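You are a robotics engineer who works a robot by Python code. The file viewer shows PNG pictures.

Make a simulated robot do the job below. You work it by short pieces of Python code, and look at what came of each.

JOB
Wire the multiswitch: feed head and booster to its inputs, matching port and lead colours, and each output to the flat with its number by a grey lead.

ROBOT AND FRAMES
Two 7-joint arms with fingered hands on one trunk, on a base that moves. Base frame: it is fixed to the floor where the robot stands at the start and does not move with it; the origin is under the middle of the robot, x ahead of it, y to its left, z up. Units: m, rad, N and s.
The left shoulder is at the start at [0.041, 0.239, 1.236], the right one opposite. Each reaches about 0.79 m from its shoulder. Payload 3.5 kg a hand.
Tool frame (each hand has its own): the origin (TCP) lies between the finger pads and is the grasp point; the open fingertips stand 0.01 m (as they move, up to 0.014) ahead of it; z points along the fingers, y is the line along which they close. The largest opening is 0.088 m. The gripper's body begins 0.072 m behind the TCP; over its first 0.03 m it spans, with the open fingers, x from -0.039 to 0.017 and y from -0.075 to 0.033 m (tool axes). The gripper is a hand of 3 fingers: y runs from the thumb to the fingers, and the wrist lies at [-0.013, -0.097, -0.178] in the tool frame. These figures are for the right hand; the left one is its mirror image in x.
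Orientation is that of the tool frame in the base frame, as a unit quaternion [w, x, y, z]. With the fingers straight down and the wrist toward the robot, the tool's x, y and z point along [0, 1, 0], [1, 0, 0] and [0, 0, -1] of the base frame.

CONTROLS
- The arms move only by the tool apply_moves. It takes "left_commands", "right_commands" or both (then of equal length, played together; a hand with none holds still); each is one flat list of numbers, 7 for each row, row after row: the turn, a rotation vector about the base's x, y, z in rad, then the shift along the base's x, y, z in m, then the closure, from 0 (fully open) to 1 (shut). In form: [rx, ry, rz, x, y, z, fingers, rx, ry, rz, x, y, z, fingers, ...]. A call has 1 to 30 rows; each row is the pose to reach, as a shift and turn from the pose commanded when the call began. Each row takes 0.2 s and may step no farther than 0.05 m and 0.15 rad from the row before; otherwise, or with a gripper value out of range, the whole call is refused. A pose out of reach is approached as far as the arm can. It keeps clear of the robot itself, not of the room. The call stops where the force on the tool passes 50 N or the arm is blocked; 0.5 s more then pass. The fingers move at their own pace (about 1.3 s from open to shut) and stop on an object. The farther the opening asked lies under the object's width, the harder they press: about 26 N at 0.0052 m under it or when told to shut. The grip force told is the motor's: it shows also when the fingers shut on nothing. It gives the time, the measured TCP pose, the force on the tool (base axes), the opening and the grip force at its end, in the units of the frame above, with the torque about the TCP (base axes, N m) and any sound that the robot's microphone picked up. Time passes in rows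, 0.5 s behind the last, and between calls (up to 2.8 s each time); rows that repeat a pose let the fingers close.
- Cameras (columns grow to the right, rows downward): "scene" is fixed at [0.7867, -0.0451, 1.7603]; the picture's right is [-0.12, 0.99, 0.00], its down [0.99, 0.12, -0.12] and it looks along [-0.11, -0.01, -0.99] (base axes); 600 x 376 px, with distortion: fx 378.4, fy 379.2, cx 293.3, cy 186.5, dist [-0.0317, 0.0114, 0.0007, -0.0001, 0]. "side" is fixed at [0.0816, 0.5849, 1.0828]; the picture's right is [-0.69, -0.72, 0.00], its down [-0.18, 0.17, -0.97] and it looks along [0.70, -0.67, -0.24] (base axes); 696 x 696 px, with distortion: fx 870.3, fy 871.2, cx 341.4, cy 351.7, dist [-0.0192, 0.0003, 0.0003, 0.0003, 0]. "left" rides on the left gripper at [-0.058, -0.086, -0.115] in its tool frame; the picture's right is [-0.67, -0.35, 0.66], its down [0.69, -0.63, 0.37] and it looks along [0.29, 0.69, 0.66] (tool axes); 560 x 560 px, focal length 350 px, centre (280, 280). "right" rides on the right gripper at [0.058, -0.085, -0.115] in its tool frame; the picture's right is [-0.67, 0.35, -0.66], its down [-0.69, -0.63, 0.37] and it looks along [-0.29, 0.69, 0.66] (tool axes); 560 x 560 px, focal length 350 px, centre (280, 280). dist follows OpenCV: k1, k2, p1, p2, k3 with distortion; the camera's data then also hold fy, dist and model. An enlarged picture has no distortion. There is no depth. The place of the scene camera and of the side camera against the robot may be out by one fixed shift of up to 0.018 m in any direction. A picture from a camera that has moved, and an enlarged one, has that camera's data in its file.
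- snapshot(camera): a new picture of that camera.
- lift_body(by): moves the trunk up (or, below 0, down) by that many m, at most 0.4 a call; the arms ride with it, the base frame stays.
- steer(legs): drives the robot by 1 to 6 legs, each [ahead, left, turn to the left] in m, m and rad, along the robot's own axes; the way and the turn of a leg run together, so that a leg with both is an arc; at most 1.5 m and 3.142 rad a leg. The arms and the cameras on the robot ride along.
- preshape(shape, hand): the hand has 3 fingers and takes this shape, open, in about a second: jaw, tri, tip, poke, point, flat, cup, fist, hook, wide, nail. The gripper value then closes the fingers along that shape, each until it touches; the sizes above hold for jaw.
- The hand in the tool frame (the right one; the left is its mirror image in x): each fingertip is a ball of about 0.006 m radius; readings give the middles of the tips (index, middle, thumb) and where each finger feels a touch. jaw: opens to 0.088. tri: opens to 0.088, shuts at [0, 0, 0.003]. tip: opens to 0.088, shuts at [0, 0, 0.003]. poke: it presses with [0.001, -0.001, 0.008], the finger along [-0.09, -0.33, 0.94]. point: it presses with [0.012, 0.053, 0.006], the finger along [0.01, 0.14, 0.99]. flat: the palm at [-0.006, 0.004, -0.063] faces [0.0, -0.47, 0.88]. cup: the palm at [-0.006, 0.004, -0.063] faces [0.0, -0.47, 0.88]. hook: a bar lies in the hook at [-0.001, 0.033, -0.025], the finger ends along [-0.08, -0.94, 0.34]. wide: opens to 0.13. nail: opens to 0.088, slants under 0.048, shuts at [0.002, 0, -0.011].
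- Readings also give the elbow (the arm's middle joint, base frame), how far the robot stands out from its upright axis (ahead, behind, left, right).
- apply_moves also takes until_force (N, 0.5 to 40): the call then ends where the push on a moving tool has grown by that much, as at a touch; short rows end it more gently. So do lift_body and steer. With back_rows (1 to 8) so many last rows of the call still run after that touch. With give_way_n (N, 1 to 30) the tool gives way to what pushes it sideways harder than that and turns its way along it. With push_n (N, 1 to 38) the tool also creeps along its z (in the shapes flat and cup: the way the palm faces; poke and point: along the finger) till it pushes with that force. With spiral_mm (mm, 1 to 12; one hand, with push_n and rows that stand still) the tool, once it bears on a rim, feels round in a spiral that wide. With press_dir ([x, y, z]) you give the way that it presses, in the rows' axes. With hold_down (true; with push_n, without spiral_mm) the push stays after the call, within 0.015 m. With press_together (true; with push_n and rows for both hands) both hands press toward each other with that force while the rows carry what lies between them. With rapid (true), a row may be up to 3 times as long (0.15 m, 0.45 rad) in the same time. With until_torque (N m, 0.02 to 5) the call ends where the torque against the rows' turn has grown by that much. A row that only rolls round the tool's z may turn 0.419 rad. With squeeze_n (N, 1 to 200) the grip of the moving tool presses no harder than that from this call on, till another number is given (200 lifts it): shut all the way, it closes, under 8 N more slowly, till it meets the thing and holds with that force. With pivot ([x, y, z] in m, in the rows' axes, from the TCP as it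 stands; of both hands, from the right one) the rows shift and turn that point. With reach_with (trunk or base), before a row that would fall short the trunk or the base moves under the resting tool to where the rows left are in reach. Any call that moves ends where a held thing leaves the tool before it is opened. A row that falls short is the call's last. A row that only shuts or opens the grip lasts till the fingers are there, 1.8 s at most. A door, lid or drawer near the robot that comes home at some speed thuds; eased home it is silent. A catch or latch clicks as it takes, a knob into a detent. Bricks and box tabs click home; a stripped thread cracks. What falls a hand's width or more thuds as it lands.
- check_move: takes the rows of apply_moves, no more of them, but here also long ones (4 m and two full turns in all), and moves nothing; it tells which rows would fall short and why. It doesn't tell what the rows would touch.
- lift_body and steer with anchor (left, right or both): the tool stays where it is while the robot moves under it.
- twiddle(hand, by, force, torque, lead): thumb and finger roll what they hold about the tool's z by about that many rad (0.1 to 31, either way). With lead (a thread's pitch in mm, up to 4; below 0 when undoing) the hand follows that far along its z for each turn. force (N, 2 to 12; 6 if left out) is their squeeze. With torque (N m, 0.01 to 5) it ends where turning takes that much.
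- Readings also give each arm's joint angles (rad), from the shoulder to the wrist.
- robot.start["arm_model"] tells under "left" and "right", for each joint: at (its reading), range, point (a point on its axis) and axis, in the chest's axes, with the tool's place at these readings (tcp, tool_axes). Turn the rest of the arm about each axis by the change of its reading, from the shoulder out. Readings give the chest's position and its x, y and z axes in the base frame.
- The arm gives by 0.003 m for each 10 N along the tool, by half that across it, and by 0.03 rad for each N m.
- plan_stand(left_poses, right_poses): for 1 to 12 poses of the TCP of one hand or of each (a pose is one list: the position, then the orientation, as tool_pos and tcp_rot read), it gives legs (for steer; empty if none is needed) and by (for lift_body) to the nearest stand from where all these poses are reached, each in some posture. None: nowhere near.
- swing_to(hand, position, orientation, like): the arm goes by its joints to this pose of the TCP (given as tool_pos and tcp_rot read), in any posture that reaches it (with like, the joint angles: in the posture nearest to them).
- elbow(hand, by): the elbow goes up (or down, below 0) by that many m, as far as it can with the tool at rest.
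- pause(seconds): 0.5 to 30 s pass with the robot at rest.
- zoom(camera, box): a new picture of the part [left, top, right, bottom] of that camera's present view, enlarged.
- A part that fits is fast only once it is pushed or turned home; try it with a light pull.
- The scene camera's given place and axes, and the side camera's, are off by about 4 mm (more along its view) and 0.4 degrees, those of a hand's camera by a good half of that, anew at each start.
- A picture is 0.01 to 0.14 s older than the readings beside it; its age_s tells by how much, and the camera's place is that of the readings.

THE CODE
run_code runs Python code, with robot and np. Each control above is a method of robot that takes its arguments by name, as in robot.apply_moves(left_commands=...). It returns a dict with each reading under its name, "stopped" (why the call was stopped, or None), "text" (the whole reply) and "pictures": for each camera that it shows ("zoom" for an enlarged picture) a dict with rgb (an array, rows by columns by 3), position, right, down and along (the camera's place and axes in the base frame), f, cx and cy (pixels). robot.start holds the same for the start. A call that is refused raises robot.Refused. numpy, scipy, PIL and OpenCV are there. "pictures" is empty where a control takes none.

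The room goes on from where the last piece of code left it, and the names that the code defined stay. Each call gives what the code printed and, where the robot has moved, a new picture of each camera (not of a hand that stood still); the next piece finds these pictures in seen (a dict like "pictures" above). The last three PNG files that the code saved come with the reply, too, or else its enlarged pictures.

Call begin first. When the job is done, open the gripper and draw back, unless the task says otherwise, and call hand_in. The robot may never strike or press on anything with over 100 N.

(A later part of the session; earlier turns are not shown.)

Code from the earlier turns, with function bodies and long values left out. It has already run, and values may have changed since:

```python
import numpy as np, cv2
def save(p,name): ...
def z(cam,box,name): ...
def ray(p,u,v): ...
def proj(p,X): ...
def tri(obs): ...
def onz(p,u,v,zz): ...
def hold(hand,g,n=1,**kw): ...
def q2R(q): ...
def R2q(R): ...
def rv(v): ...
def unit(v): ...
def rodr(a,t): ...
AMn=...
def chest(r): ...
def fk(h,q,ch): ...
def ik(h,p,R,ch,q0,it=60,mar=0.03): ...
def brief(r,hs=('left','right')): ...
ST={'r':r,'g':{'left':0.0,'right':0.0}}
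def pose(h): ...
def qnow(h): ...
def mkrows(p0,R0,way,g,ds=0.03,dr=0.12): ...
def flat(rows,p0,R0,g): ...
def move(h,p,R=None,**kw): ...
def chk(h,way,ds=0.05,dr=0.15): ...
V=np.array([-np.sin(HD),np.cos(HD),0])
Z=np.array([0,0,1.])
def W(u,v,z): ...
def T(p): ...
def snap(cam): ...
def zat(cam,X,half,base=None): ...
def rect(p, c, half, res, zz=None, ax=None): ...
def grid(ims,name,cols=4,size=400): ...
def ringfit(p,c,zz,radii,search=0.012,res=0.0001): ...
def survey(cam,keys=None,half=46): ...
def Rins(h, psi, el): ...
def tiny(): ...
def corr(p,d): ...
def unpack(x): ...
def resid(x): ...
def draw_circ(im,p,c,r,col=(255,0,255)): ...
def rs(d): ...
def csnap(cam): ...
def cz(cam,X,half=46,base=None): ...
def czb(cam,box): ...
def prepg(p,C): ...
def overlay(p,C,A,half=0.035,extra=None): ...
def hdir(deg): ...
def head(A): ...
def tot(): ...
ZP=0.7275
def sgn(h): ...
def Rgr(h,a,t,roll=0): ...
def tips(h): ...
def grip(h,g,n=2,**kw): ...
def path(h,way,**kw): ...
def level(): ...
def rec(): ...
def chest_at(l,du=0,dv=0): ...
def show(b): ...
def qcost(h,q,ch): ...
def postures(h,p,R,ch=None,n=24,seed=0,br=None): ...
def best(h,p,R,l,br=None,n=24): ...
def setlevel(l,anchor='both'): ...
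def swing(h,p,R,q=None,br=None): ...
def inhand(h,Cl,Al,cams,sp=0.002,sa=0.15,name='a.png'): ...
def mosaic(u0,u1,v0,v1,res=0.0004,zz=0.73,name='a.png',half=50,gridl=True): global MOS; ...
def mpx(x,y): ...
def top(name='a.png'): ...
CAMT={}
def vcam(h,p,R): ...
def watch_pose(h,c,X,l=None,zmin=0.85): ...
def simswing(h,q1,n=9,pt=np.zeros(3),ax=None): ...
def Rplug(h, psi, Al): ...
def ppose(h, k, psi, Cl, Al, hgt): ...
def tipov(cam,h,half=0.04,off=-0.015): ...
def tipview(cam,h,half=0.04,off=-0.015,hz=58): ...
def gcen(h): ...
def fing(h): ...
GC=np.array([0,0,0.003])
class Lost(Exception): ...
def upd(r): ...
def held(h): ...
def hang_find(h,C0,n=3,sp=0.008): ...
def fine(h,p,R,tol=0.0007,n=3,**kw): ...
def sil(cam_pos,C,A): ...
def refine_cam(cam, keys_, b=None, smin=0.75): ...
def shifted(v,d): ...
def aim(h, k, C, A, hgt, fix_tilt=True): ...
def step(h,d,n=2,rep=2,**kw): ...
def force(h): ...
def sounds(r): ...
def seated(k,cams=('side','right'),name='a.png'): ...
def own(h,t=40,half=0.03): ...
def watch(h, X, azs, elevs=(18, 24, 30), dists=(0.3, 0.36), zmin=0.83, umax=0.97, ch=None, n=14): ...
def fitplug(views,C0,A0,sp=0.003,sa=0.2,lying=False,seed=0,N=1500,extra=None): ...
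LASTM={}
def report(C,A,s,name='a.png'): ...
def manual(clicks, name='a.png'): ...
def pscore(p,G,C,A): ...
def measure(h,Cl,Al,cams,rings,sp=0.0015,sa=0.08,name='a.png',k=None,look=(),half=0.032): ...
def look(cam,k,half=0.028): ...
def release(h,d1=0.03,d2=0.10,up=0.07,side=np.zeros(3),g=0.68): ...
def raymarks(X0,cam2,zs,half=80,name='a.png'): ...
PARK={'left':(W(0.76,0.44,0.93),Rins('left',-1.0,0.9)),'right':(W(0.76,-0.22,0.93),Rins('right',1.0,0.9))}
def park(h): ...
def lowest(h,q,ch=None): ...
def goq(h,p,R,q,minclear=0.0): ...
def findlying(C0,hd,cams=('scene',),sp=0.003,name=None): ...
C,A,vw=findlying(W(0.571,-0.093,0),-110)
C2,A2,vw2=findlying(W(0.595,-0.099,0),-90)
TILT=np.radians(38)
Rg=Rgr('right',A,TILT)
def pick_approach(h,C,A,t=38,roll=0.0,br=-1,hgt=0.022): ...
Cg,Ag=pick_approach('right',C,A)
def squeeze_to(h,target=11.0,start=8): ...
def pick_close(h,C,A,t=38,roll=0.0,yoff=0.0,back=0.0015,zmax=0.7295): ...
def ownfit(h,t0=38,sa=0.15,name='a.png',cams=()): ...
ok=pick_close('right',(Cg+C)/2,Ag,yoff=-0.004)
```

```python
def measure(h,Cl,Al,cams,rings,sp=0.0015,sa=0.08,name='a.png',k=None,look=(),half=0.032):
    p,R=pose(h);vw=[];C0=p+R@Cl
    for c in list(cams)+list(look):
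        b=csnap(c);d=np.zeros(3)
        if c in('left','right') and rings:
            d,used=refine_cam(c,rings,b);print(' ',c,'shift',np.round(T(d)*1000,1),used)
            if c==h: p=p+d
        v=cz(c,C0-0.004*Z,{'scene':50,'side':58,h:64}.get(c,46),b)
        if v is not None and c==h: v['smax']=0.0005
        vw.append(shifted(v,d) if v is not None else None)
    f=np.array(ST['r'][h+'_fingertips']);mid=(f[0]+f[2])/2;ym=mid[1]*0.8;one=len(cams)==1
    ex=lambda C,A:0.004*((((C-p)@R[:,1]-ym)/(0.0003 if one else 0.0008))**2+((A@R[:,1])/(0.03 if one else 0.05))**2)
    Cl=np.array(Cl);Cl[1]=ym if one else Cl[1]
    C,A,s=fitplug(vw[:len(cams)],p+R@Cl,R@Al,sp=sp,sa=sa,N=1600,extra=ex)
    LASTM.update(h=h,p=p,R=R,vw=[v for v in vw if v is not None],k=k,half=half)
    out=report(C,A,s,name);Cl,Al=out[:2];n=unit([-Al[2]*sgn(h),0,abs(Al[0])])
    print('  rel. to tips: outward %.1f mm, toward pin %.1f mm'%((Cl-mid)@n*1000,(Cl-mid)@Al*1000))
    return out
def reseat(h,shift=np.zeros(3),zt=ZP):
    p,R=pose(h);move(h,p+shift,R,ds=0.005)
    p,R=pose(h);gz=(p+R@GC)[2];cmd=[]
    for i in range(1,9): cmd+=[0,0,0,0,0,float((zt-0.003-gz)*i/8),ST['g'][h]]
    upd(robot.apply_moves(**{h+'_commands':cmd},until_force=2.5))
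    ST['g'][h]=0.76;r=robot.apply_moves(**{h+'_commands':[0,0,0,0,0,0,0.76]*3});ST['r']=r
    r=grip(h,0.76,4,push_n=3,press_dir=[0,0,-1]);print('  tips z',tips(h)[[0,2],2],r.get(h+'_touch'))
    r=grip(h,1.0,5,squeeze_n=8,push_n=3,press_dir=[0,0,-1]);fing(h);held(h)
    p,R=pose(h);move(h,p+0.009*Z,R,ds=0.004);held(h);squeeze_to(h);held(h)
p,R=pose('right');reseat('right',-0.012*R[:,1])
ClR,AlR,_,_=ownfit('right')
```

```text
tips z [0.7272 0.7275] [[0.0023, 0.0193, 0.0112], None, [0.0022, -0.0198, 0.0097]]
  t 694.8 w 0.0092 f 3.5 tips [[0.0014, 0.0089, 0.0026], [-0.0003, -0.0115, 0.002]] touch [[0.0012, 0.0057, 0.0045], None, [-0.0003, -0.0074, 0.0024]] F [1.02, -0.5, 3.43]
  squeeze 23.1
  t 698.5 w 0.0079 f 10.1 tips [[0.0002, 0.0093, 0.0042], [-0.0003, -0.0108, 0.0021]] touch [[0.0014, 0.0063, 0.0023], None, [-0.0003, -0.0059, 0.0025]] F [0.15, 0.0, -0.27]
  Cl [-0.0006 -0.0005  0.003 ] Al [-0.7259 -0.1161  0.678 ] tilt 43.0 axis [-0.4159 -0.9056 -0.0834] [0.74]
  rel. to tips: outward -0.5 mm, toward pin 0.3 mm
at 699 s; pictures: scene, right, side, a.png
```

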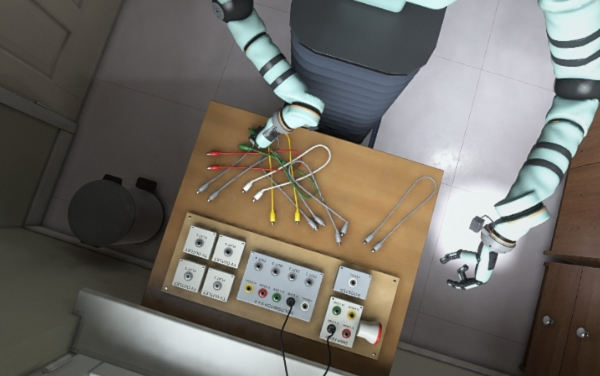

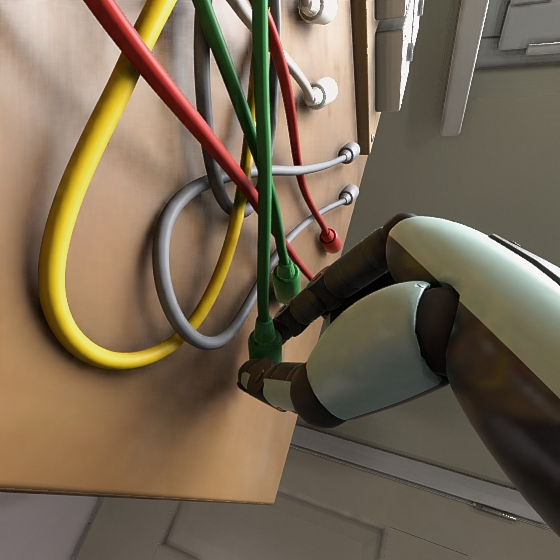

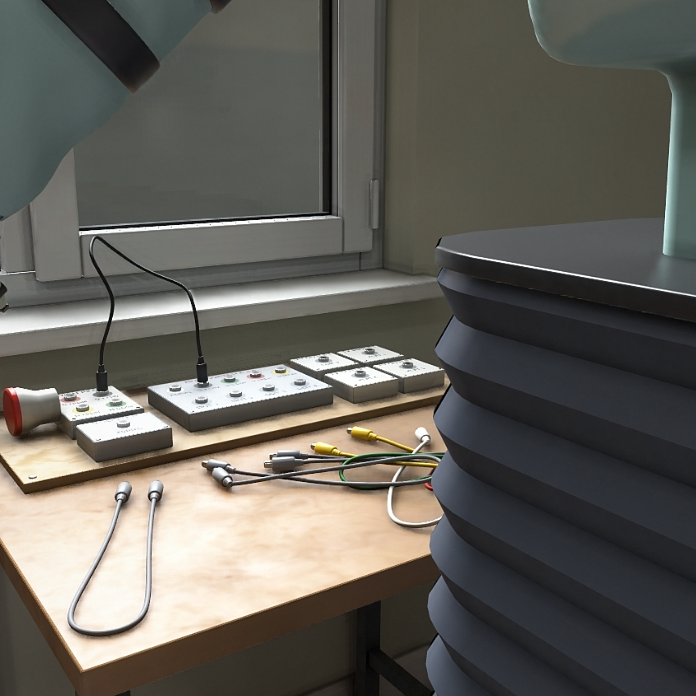

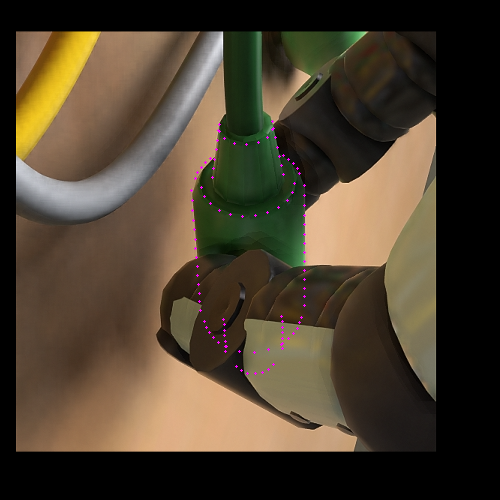

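```python
def simpath(h,way,verbose=True):
    p0,R0=pose(h);q=qnow(h);ch=chest(ST['r']);m=AMn[h];worst=9
    for p,R in way:
        for pp,RR in mkrows(p0,R0,[(p,R)],0,0.03,0.12):
            q,e=ik(h,pp,RR,ch,q,it=20);worst=min(worst,lowest(h,q,ch))
        p0,R0=p,R
        if verbose: print('  ',np.round(T(p),2),np.round(q,2),'err',round(e,4),'clear',round(lowest(h,q,ch),3),'elbow',np.round(T(fk(h,q,ch)[2][3]),2))
    return worst
def LW(h,u,v,z,hd,t): return (W(u,v,z),Rgr(h,hdir(hd),np.radians(t)))
way=[LW('right',*x) for x in [(0.575,-0.09,0.80,-100,42),(0.63,-0.08,0.90,-70,65),(0.68,-0.03,1.00,-40,95),(0.70,0.02,1.10,-20,120)]]
way2=[LW('right',*x) for x in [(0.70,0.05,1.22,-10,125),(0.70,0.06,1.32,-10,125)]]
simpath('right',way+way2);print(chk('right',way+way2)['text'])
```

```text
[ 0.57 -0.09  0.8 ] [ 0.22  0.33 -0.97  1.69  0.27 -2.29  1.67] err 0.0 clear 0.043 elbow [ 0.34 -0.2   0.98]
   [ 0.63 -0.08  0.9 ] [ 0.48  0.51 -1.24  1.9   0.25 -2.35  1.3 ] err 0.0 clear 0.126 elbow [ 0.41 -0.24  1.02]
   [ 0.68 -0.03  1.  ] [ 0.9   0.64 -1.7   1.98  0.01 -2.24  1.08] err 0.0 clear 0.164 elbow [ 0.5  -0.25  1.11]
   [0.7  0.02 1.1 ] [ 1.27  0.67 -1.99  2.01 -0.27 -2.15  1.02] err 0.0 clear 0.226 elbow [ 0.55 -0.24  1.2 ]
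   [0.7  0.05 1.22] [ 1.6   0.8  -2.02  2.22 -0.27 -1.99  0.96] err 0.0 clear 0.333 elbow [ 0.56 -0.24  1.31]
   [0.7  0.06 1.32] [ 1.85  0.91 -1.91  2.35 -0.08 -1.85  0.88] err 0.0 clear 0.433 elbow [ 0.54 -0.25  1.39]
every row is in reach
right fingertips at the last pose, as now bent (base frame): [[0.706, -0.062, 1.323], [0.658, -0.056, 1.299], [0.698, -0.08, 1.322]]
at 699 s; pictures: scene, side
```

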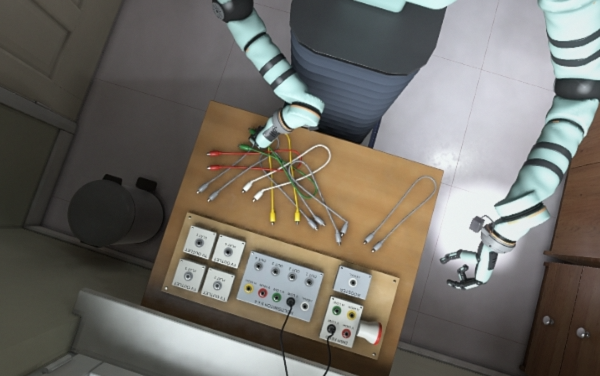

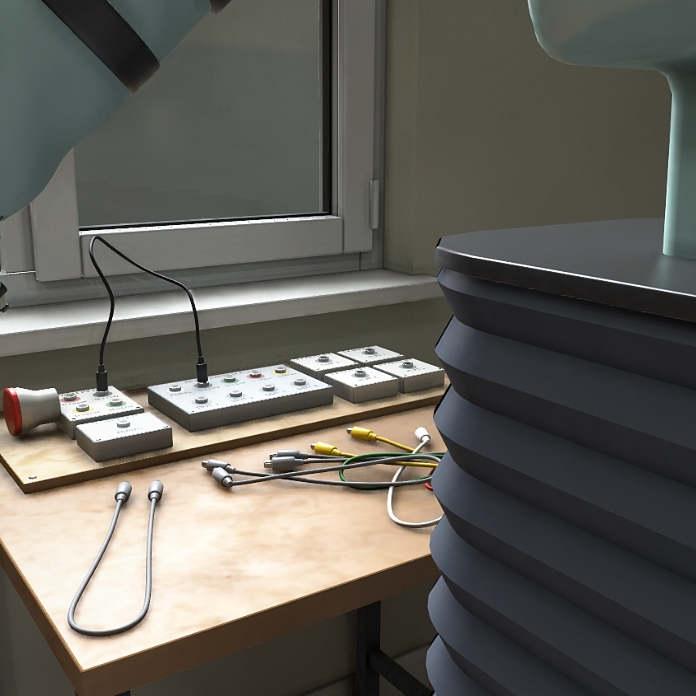

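```python
r=path('right',way,ds=0.015,dr=0.07);held('right');fing('right');brief(r,['right'])
ClR,AlR,_,_=ownfit('right',name='b.png');save(cz('side',W(0.66,0.08,0.80),170),'a.png')
```

```text
t 706.3 w 0.0063 f 14.1 tips [[0.0035, 0.0103, 0.0041], [0.0026, -0.01, 0.0024]] touch [[0.0034, 0.0073, 0.0034], None, [0.0019, -0.0071, 0.0026]] F [0.1, -0.5, -0.4]
stopped: None | base [0.259, 0.0597, -0.177] chest [0.2434, 0.0659, 1.2687] out [0.548, 0.242, 0.521, 0.422]
  right [0.693, -0.1098, 1.1013] [0.836, 0.131, 0.484, -0.225] F [0.1, -0.5, -0.4] w 0.0063 14.1 elbow [0.5004, -0.3384, 1.2044] q [1.265, 0.688, -1.995, 2.028, -0.279, -2.154, 1.016]
  Cl [ 0.0001 -0.0001  0.0019] Al [-0.7492 -0.0795  0.6576] tilt 41.3 axis [ 0.1586 -0.1428  0.977 ] [0.79]
  rel. to tips: outward -3.0 mm, toward pin 1.3 mm
at 707 s; pictures: scene, right, side, b.png, a.png
```

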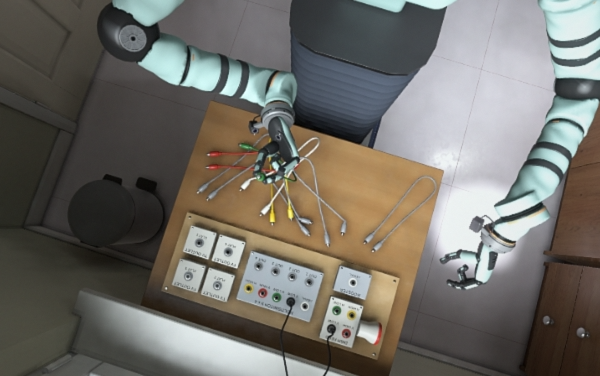

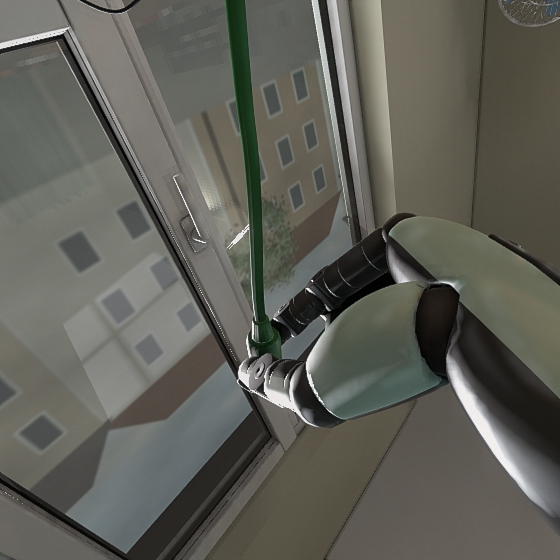

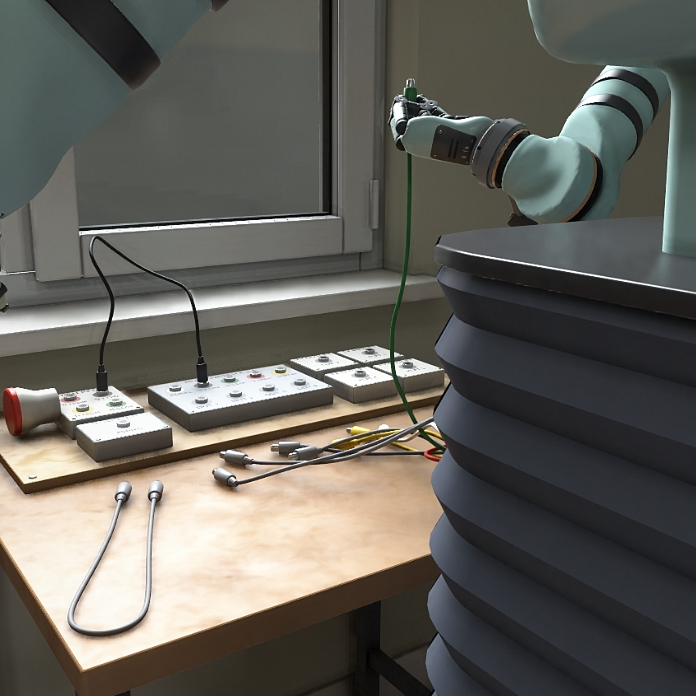

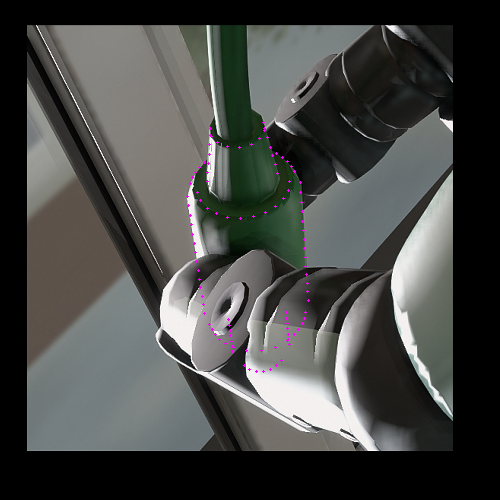

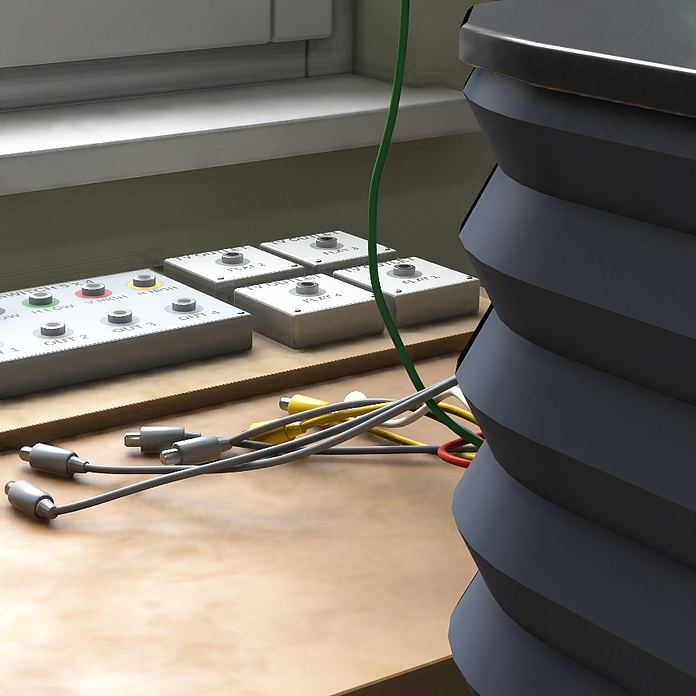

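```python
r=path('right',way2[:1],ds=0.01,until_force=4);held('right');fing('right')
a1=czb('scene',[190,110,370,223])
r=path('right',way2[1:],ds=0.01,until_force=4);held('right');fing('right');brief(r,['right'])
save(a1,'a.png');save(cz('side',W(0.66,0.08,0.80),170),'b.png')
```

```text
t 712.5 w 0.006 f 23.5 tips [[0.0007, 0.0086, 0.0035], [0.0013, -0.009, 0.0022]] touch [[0.0009, 0.0054, 0.003], None, [0.0015, -0.0073, 0.0027]] F [-0.5, 0.1, -1.1]
  t 717.1 w 0.0061 f 23.5 tips [[0.0007, 0.0086, 0.0035], [0.0013, -0.009, 0.0022]] touch [[0.0008, 0.006, 0.003], None, [0.0006, -0.0079, 0.0021]] F [-0.4, 0.0, -0.6]
stopped: None | base [0.259, 0.0597, -0.177] chest [0.2446, 0.0662, 1.2674] out [0.548, 0.242, 0.521, 0.432]
  right [0.6988, -0.0673, 1.3198] [0.873, 0.083, 0.454, -0.157] F [-0.4, 0.0, -0.6] w 0.0061 23.5 elbow [0.4894, -0.3441, 1.3795] q [1.834, 0.916, -1.89, 2.363, -0.073, -1.852, 0.855]
at 717 s; pictures: scene, right, side, a.png, b.png
```

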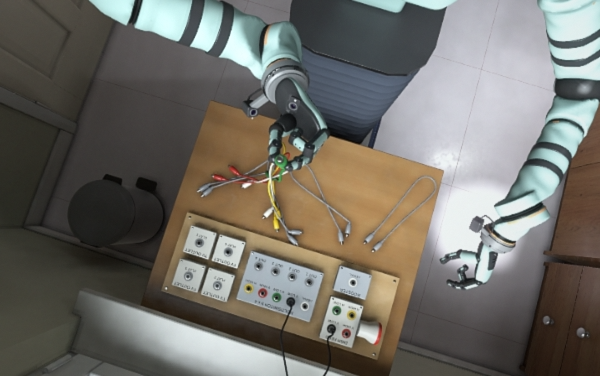

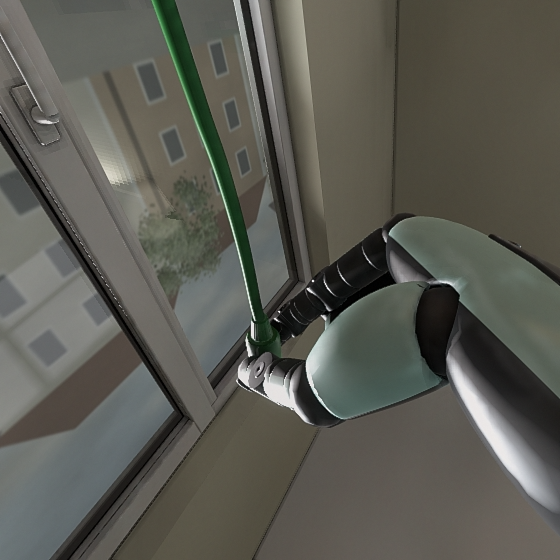

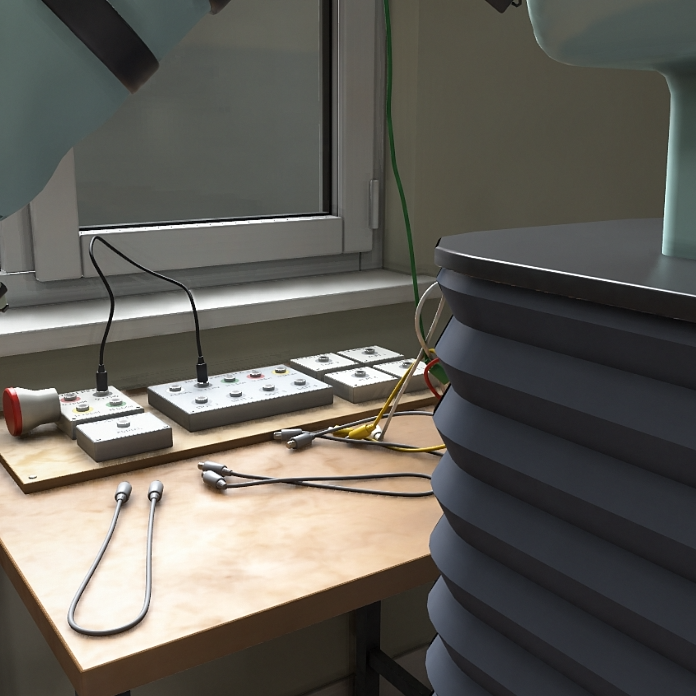

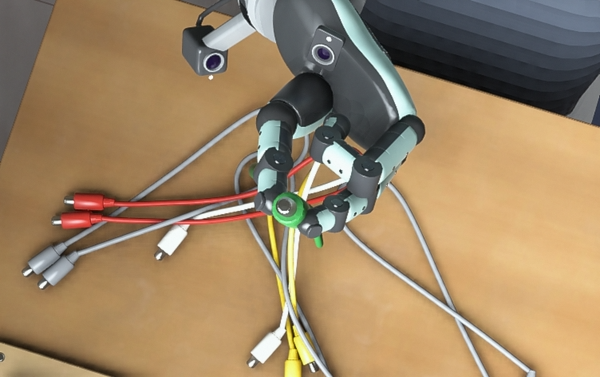

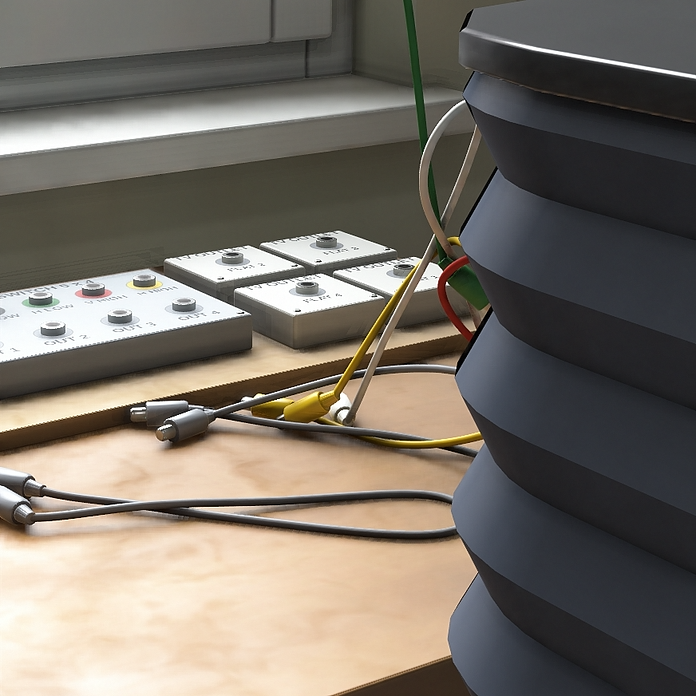

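```python
grip('right',1.0,2,squeeze_n=14);fing('right')
X=W(0.66,0.03,0.83)
print(proj(csnap('left'),X))
w=watch('left',X,[-100,-80,-115],elevs=(15,25),dists=(0.30,0.36),zmin=0.84);print(w[0],T(w[1]),w[3:])
goq('left',w[1],w[2],w[3]);brief(ST['r'],['left'])
save(cz('left',X,90),'a.png')
```

```text
t 721.4 w 0.0061 f 14.7 tips [[0.0007, 0.0086, 0.0035], [0.0, -0.0107, 0.0024]] touch [[0.0005, 0.006, 0.0027], None, [-0.0002, -0.0062, 0.0008]] F [-0.26, -0.08, -0.83]
[[2422.1012 1356.4676]]
1.0915246626050708 [0.6554 0.2538 0.8724] (array([ 0.2447,  0.5756, -0.3694,  1.4085,  2.0685, -1.1493,  0.0773]), (-80, 25, 0.36, np.float64(-2.0), np.float64(0.56)))
stopped: None | base [0.259, 0.0597, -0.177] chest [0.2446, 0.0658, 1.2672] out [0.473, 0.242, 0.464, 0.432]
  left [0.6908, 0.1315, 0.874] [0.224, 0.775, 0.409, -0.427] F [-0.1, -0.1, 0.3] w 0.0341 0.0 elbow [0.44, 0.4278, 1.0179] q [0.234, 0.574, -0.354, 1.428, 2.053, -1.155, 0.094]
at 724 s; pictures: scene, left, side, a.png
```

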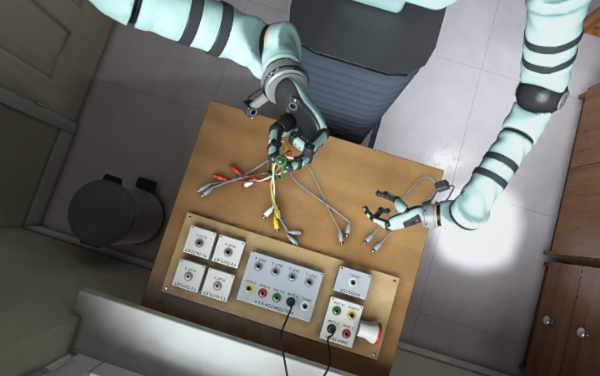

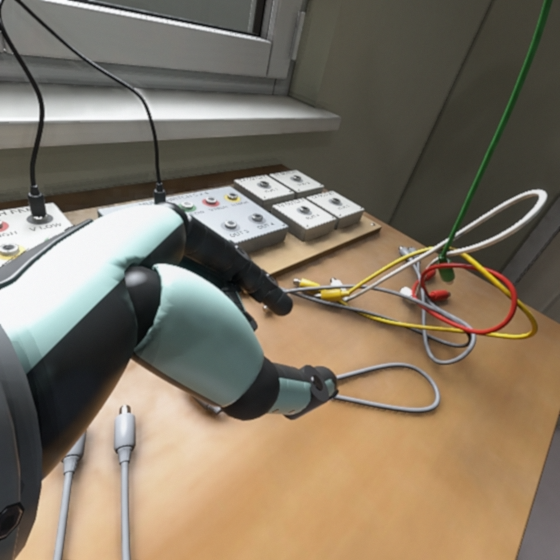

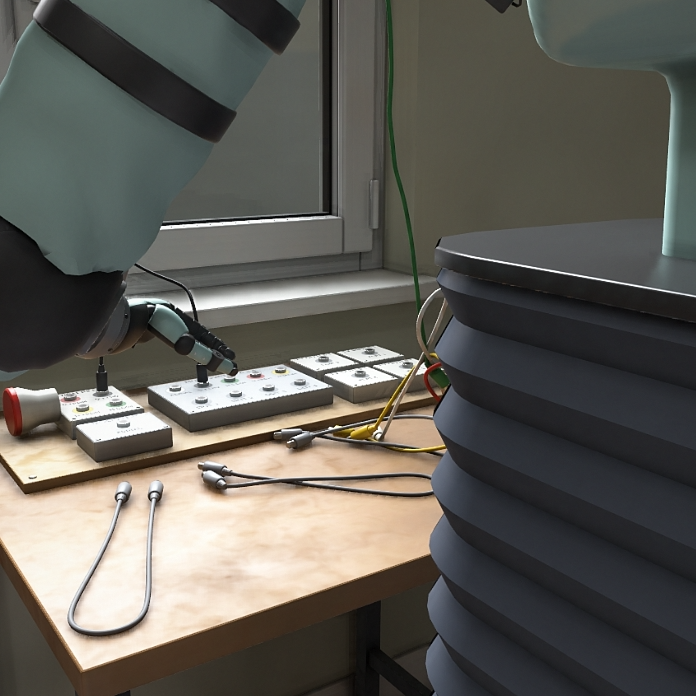

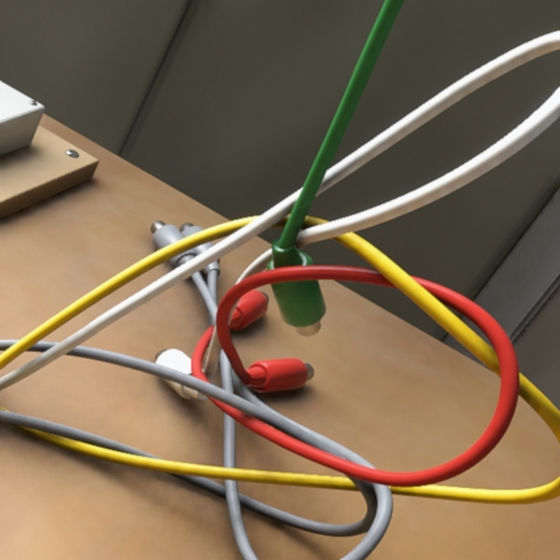

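```python
def jiggle(h,d,n=3,rapid=False):
    cmd=[]
    for i in range(n):
        for s in(1,0): cmd+=[0,0,0]+[float(x) for x in np.array(d)*s]+[ST['g'][h]]
    cmd+=[0,0,0,0,0,0,ST['g'][h]]
    return upd(robot.apply_moves(**{h+'_commands':cmd},**({'rapid':True} if rapid else {})))
p,R=pose('right')
r=move('right',W(0.72,0.10,1.28),R,ds=0.012);held('right');a1=cz('left',X-0.02*Z,90)
r=jiggle('right',0.035*Z,4);held('right');print(sounds(r));fing('right');upd(robot.pause(seconds=1))
grid([a1,cz('left',X-0.02*Z,90)],'a.png',2,560)
```

```text
[]
  t 731.3 w 0.007 f 6.2 tips [[-0.0001, 0.009, 0.0038], [0.0033, -0.0123, 0.0037]] touch [[0.0009, 0.0057, 0.0042], None, [0.0015, -0.0082, 0.0032]] F [-0.5, -0.4, -1.0]
at 733 s; pictures: scene, right, side, a.png
```

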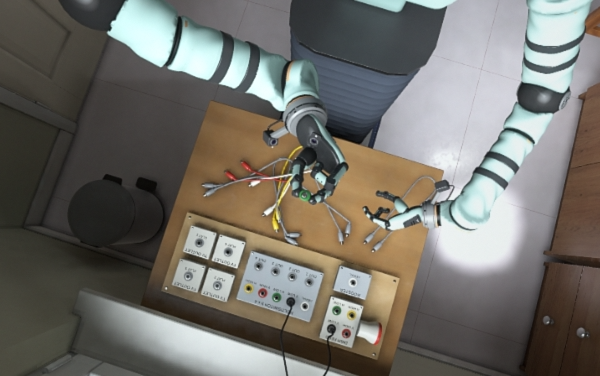

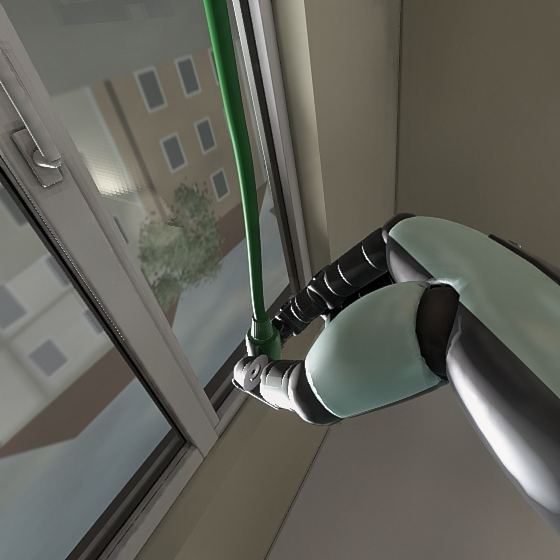

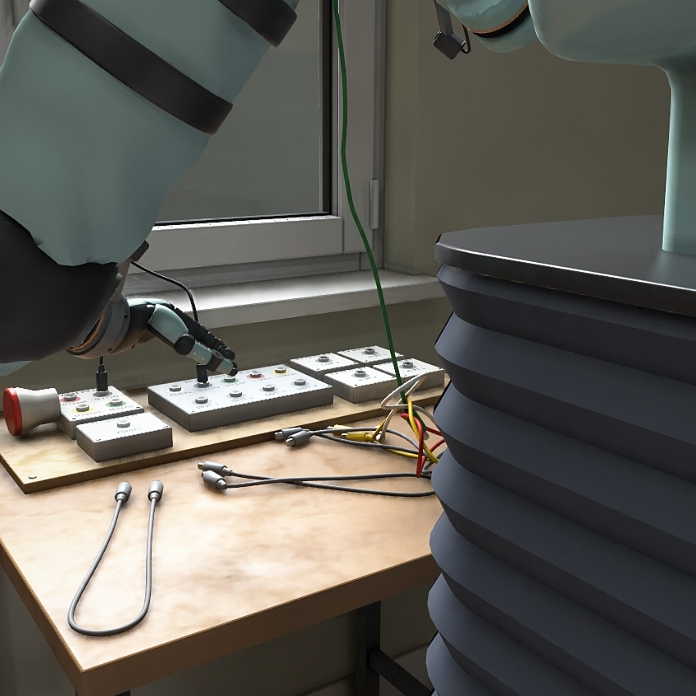

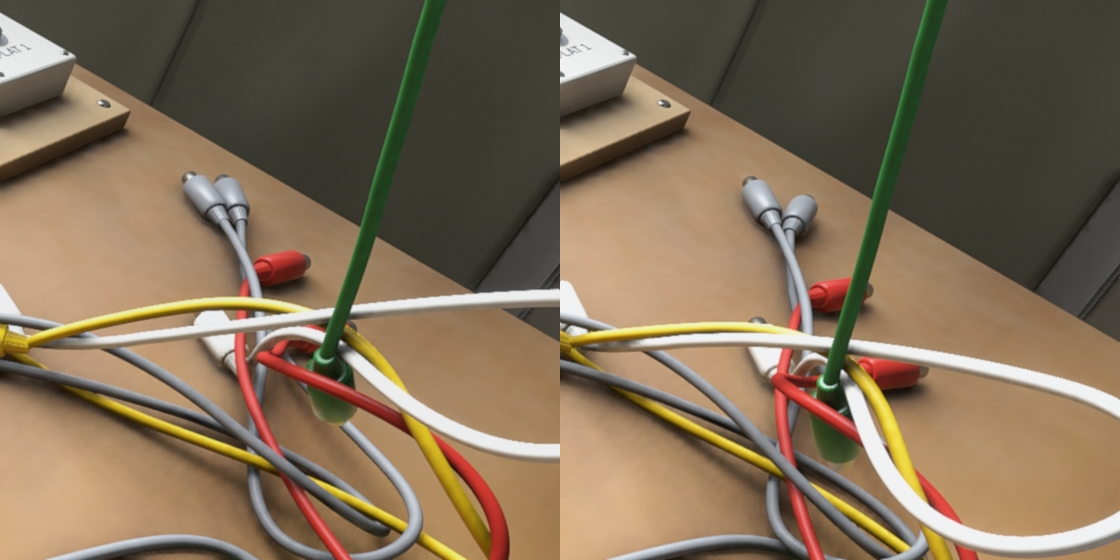

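```python
grip('right',1.0,3,squeeze_n=20);fing('right')
vL=cz('left',X-0.02*Z,90);sd=csnap('side')
Xt,e=tri([(vL,268,385),(sd,405,405)]);print(T(Xt),e)
Xu,e=tri([(vL,325,200),(sd,391,345)]);print(T(Xu),e)
# cable line from two views: plane intersection
def line3(vA,a1,a2,vB,b1,b2):
    oA,d1=ray(vA,*a1);_,d2=ray(vA,*a2);oB,e1=ray(vB,*b1);_,e2=ray(vB,*b2);nB=np.cross(e1,e2)
    return [oA+d*((oB-oA)@nB)/(d@nB) for d in(d1,d2)]
L=line3(vL,(268,385),(373,5),sd,(401,390),(381,300));print(T(np.array(L)))
upd(robot.preshape(shape='tri',hand='left'));grip('left',0.62,2)
```

```text
t 733.9 w 0.0079 f 9.2 tips [[0.0002, 0.0086, 0.0033], [-0.0001, -0.0114, 0.002]] touch [[0.0004, 0.0058, 0.0039], None, [0.0008, -0.0073, 0.002]] F [-0.13, 0.05, -0.54]
[0.6417 0.0626 0.7984] [0.0018, 0.0018]
[0.6532 0.0731 0.8608] [0.0018, 0.0018]
[[0.6423 0.0607 0.7951]
 [0.6663 0.0762 0.9074]]
at 737 s; pictures: scene, side, 1103_zoom.png
```

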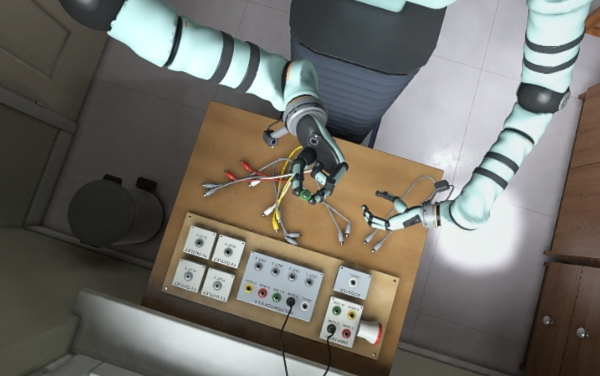

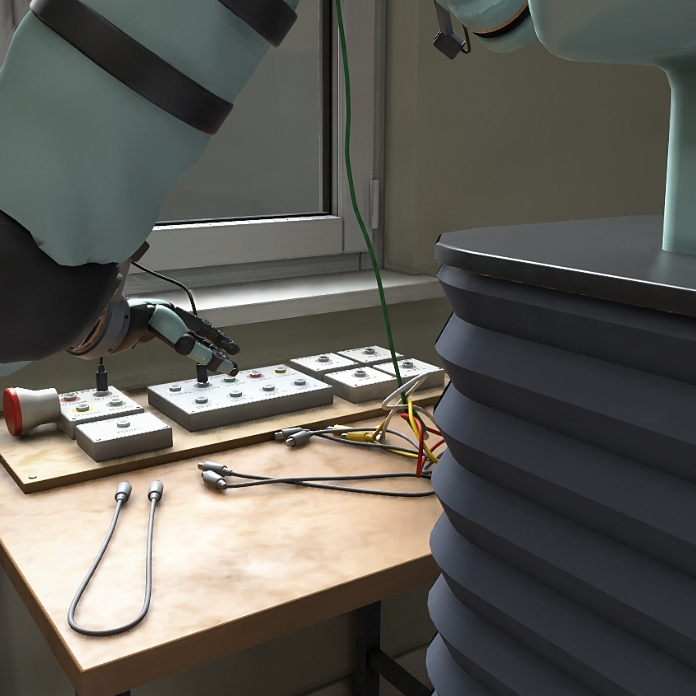

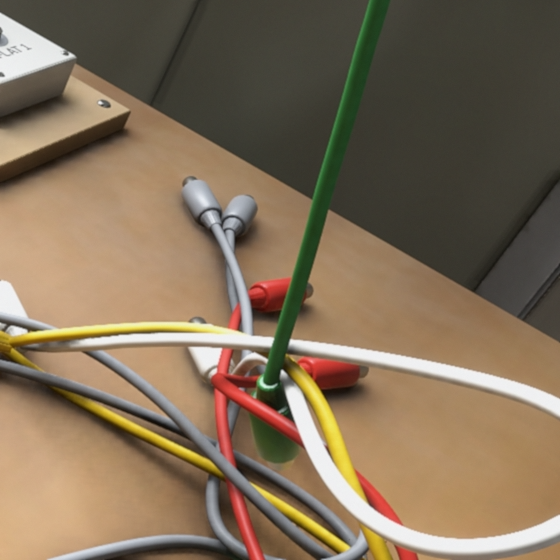

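```python
Rs=Rins('left',np.radians(-90),np.radians(20));Ps=W(0.650,0.050,0.826)
r=path('left',[(Ps+0.07*V+0.02*Z,Rs),(Ps,Rs)],ds=0.012,dr=0.08,until_force=4);brief(r,['left'])
a1=cz('left',W(0.645,0.06,0.80),80)
r=grip('left',0.72,2)
p,R=pose('right')
r=move('right',W(0.70,0.09,1.345),R,ds=0.006,until_force=6);held('right');print(force('right'),force('left'),sounds(r))
grid([a1,cz('left',W(0.645,0.06,0.81),80)],'a.png',2,560)
```

```text
stopped: None | base [0.259, 0.0597, -0.177] chest [0.2429, 0.0658, 1.2676] out [0.495, 0.242, 0.336, 0.386]
  left [0.649, -0.0681, 0.8244] [0.368, 0.632, 0.52, -0.442] F [-0.1, -0.1, -0.8] w 0.0336 0.1 elbow [0.3863, 0.3084, 0.9683] q [0.155, 0.138, -0.609, 1.306, 1.728, -0.34, -0.098]
off by 0.0078 0.0
[-0.4115  0.0264 -0.8   ] [1.2788 0.234  1.3   ] []
at 752 s; pictures: scene, right, left, side, a.png
```

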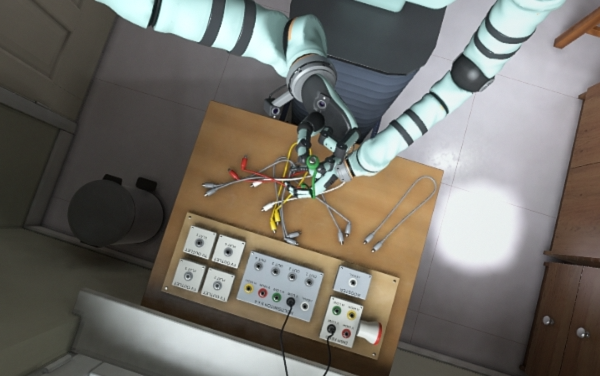

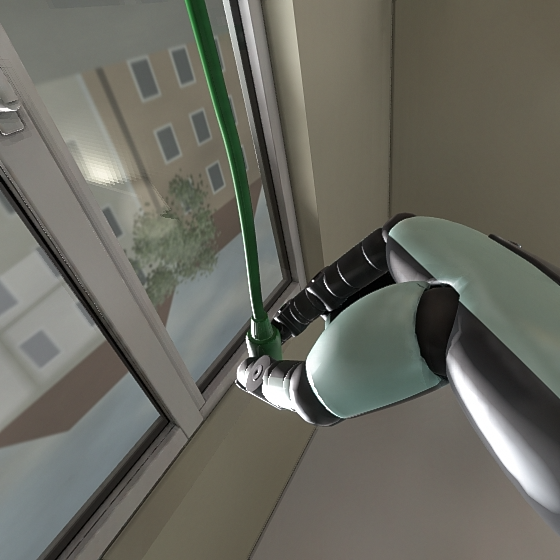

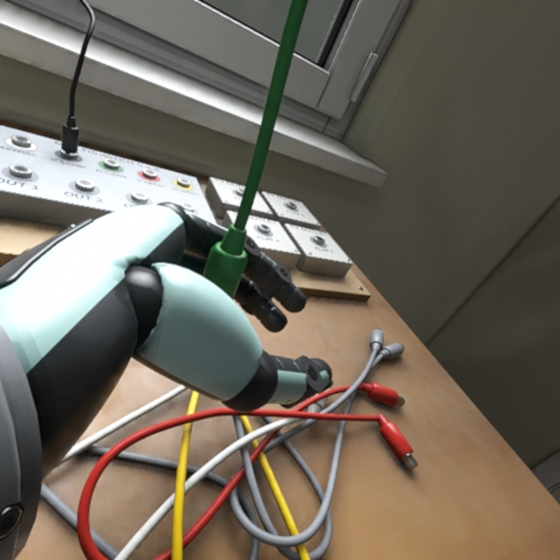

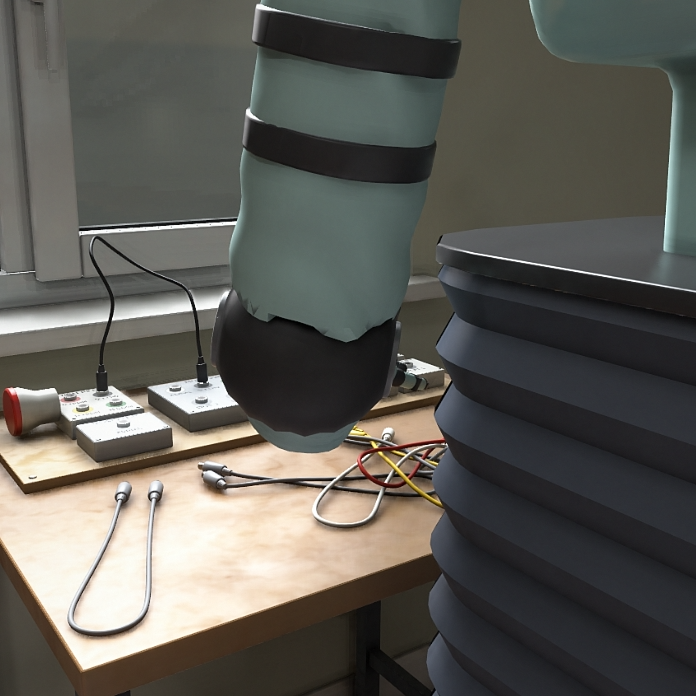

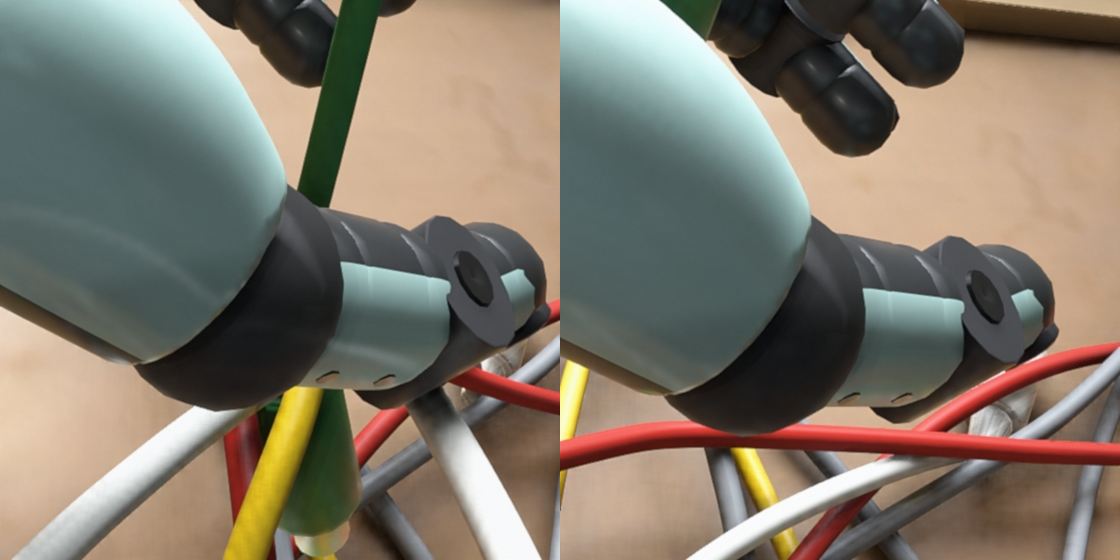

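```python
import inspect
for h in ('left','right'):
    p,R=pose(h); print(h,T(p).round(4),R.round(2).tolist(),fing(h),force(h))
print(level())
a=robot.snapshot(camera='side'); b=robot.snapshot(camera='scene'); c=robot.snapshot(camera='left')
from PIL import Image
Image.fromarray(a['pictures']['side']['rgb']).save('/tmp/a.png')
Image.fromarray(b['pictures']['scene']['rgb']).save('/tmp/b.png')
Image.fromarray(c['pictures']['left']['rgb']).save('/tmp/c.png')
```

```text
  t 752.1 w 0.0243 f 0.1 tips [[-0.0078, 0.018, 0.0029], [0.0, -0.0186, 0.0027]] touch None F [1.3, 0.0, 1.3]
left [0.6506 0.0499 0.8244] [[0.07, 0.98, -0.18], [0.33, -0.19, -0.92], [-0.94, 0.01, -0.34]] None [1.2788 0.234  1.3   ]
  t 752.1 w 0.0067 f 9.0 tips [[0.0004, 0.0109, 0.0037], [0.0011, -0.0106, 0.0021]] touch [[0.0002, 0.0065, 0.0033], None, [0.001, -0.007, 0.0031]] F [-0.4, 0.1, -0.8]
right [0.6939 0.0948 1.346 ] [[0.54, 0.35, 0.77], [-0.2, 0.94, -0.28], [-0.82, 0.0, 0.58]] None [-0.4115  0.0264 -0.8   ]
0.03589999999999982
at 753 s; pictures: a.png, b.png, c.png
```

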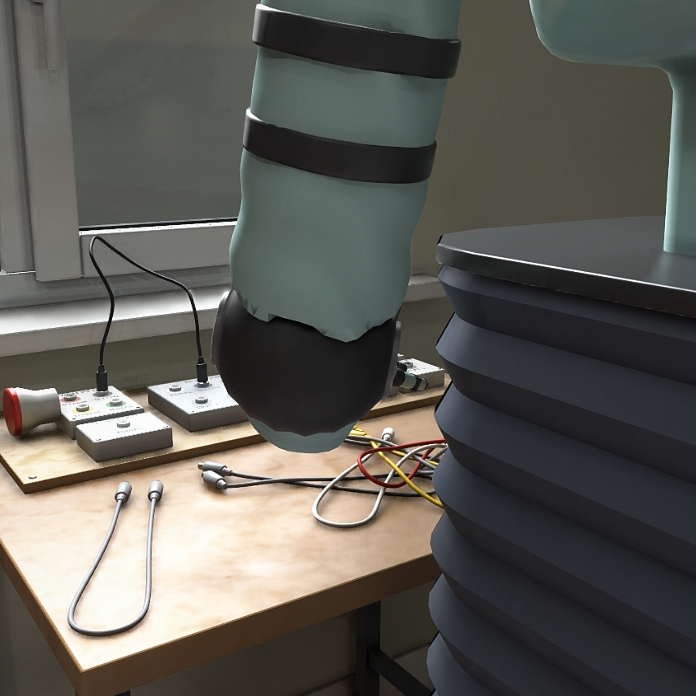

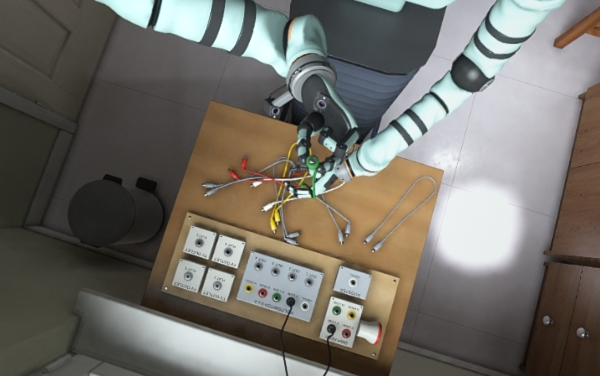

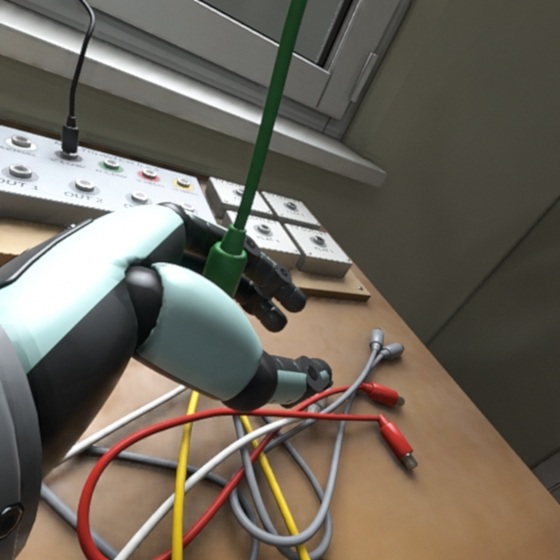

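```python
r=grip('left',0.25,n=5)
brief(r,('left','right'))
p,R=pose('left')
d=-R[:,2].copy(); d[2]=0; d=unit(d)
r=move('left',p+d*0.05+np.array([0,0,0.0]),R,until_force=3)
brief(r,('left','right'))
```

```text
stopped: None | base [0.259, 0.0597, -0.177] chest [0.2426, 0.0646, 1.2689] out [0.467, 0.242, 0.334, 0.402]
  left [0.649, -0.068, 0.8243] [0.368, 0.632, 0.52, -0.442] F [-0.05, -0.04, -0.23] w 0.0659 0.0 elbow [0.388, 0.306, 0.9743] q [0.154, 0.131, -0.6, 1.295, 1.742, -0.349, -0.115]
  right [0.6998, -0.0317, 1.3458] [0.874, 0.082, 0.453, -0.156] F [-0.16, -0.04, -0.24] w 0.0066 8.3 elbow [0.5051, -0.3186, 1.3973] q [1.88, 0.826, -1.798, 2.325, 0.063, -1.866, 0.805]
stopped: None | base [0.259, 0.0597, -0.177] chest [0.2426, 0.0648, 1.2689] out [0.467, 0.242, 0.364, 0.402]
  left [0.6572, -0.017, 0.8265] [0.368, 0.632, 0.52, -0.442] F [-0.2, -0.3, -0.6] w 0.0659 0.1 elbow [0.3807, 0.3356, 0.97] q [0.11, 0.223, -0.539, 1.365, 1.827, -0.44, -0.119]
  right [0.6998, -0.0315, 1.3458] [0.874, 0.082, 0.453, -0.156] F [0.1, 0.2, -0.1] w 0.0067 9.5 elbow [0.5051, -0.3186, 1.3973] q [1.88, 0.826, -1.798, 2.325, 0.063, -1.866, 0.806]
at 757 s; pictures: scene, left, side
```

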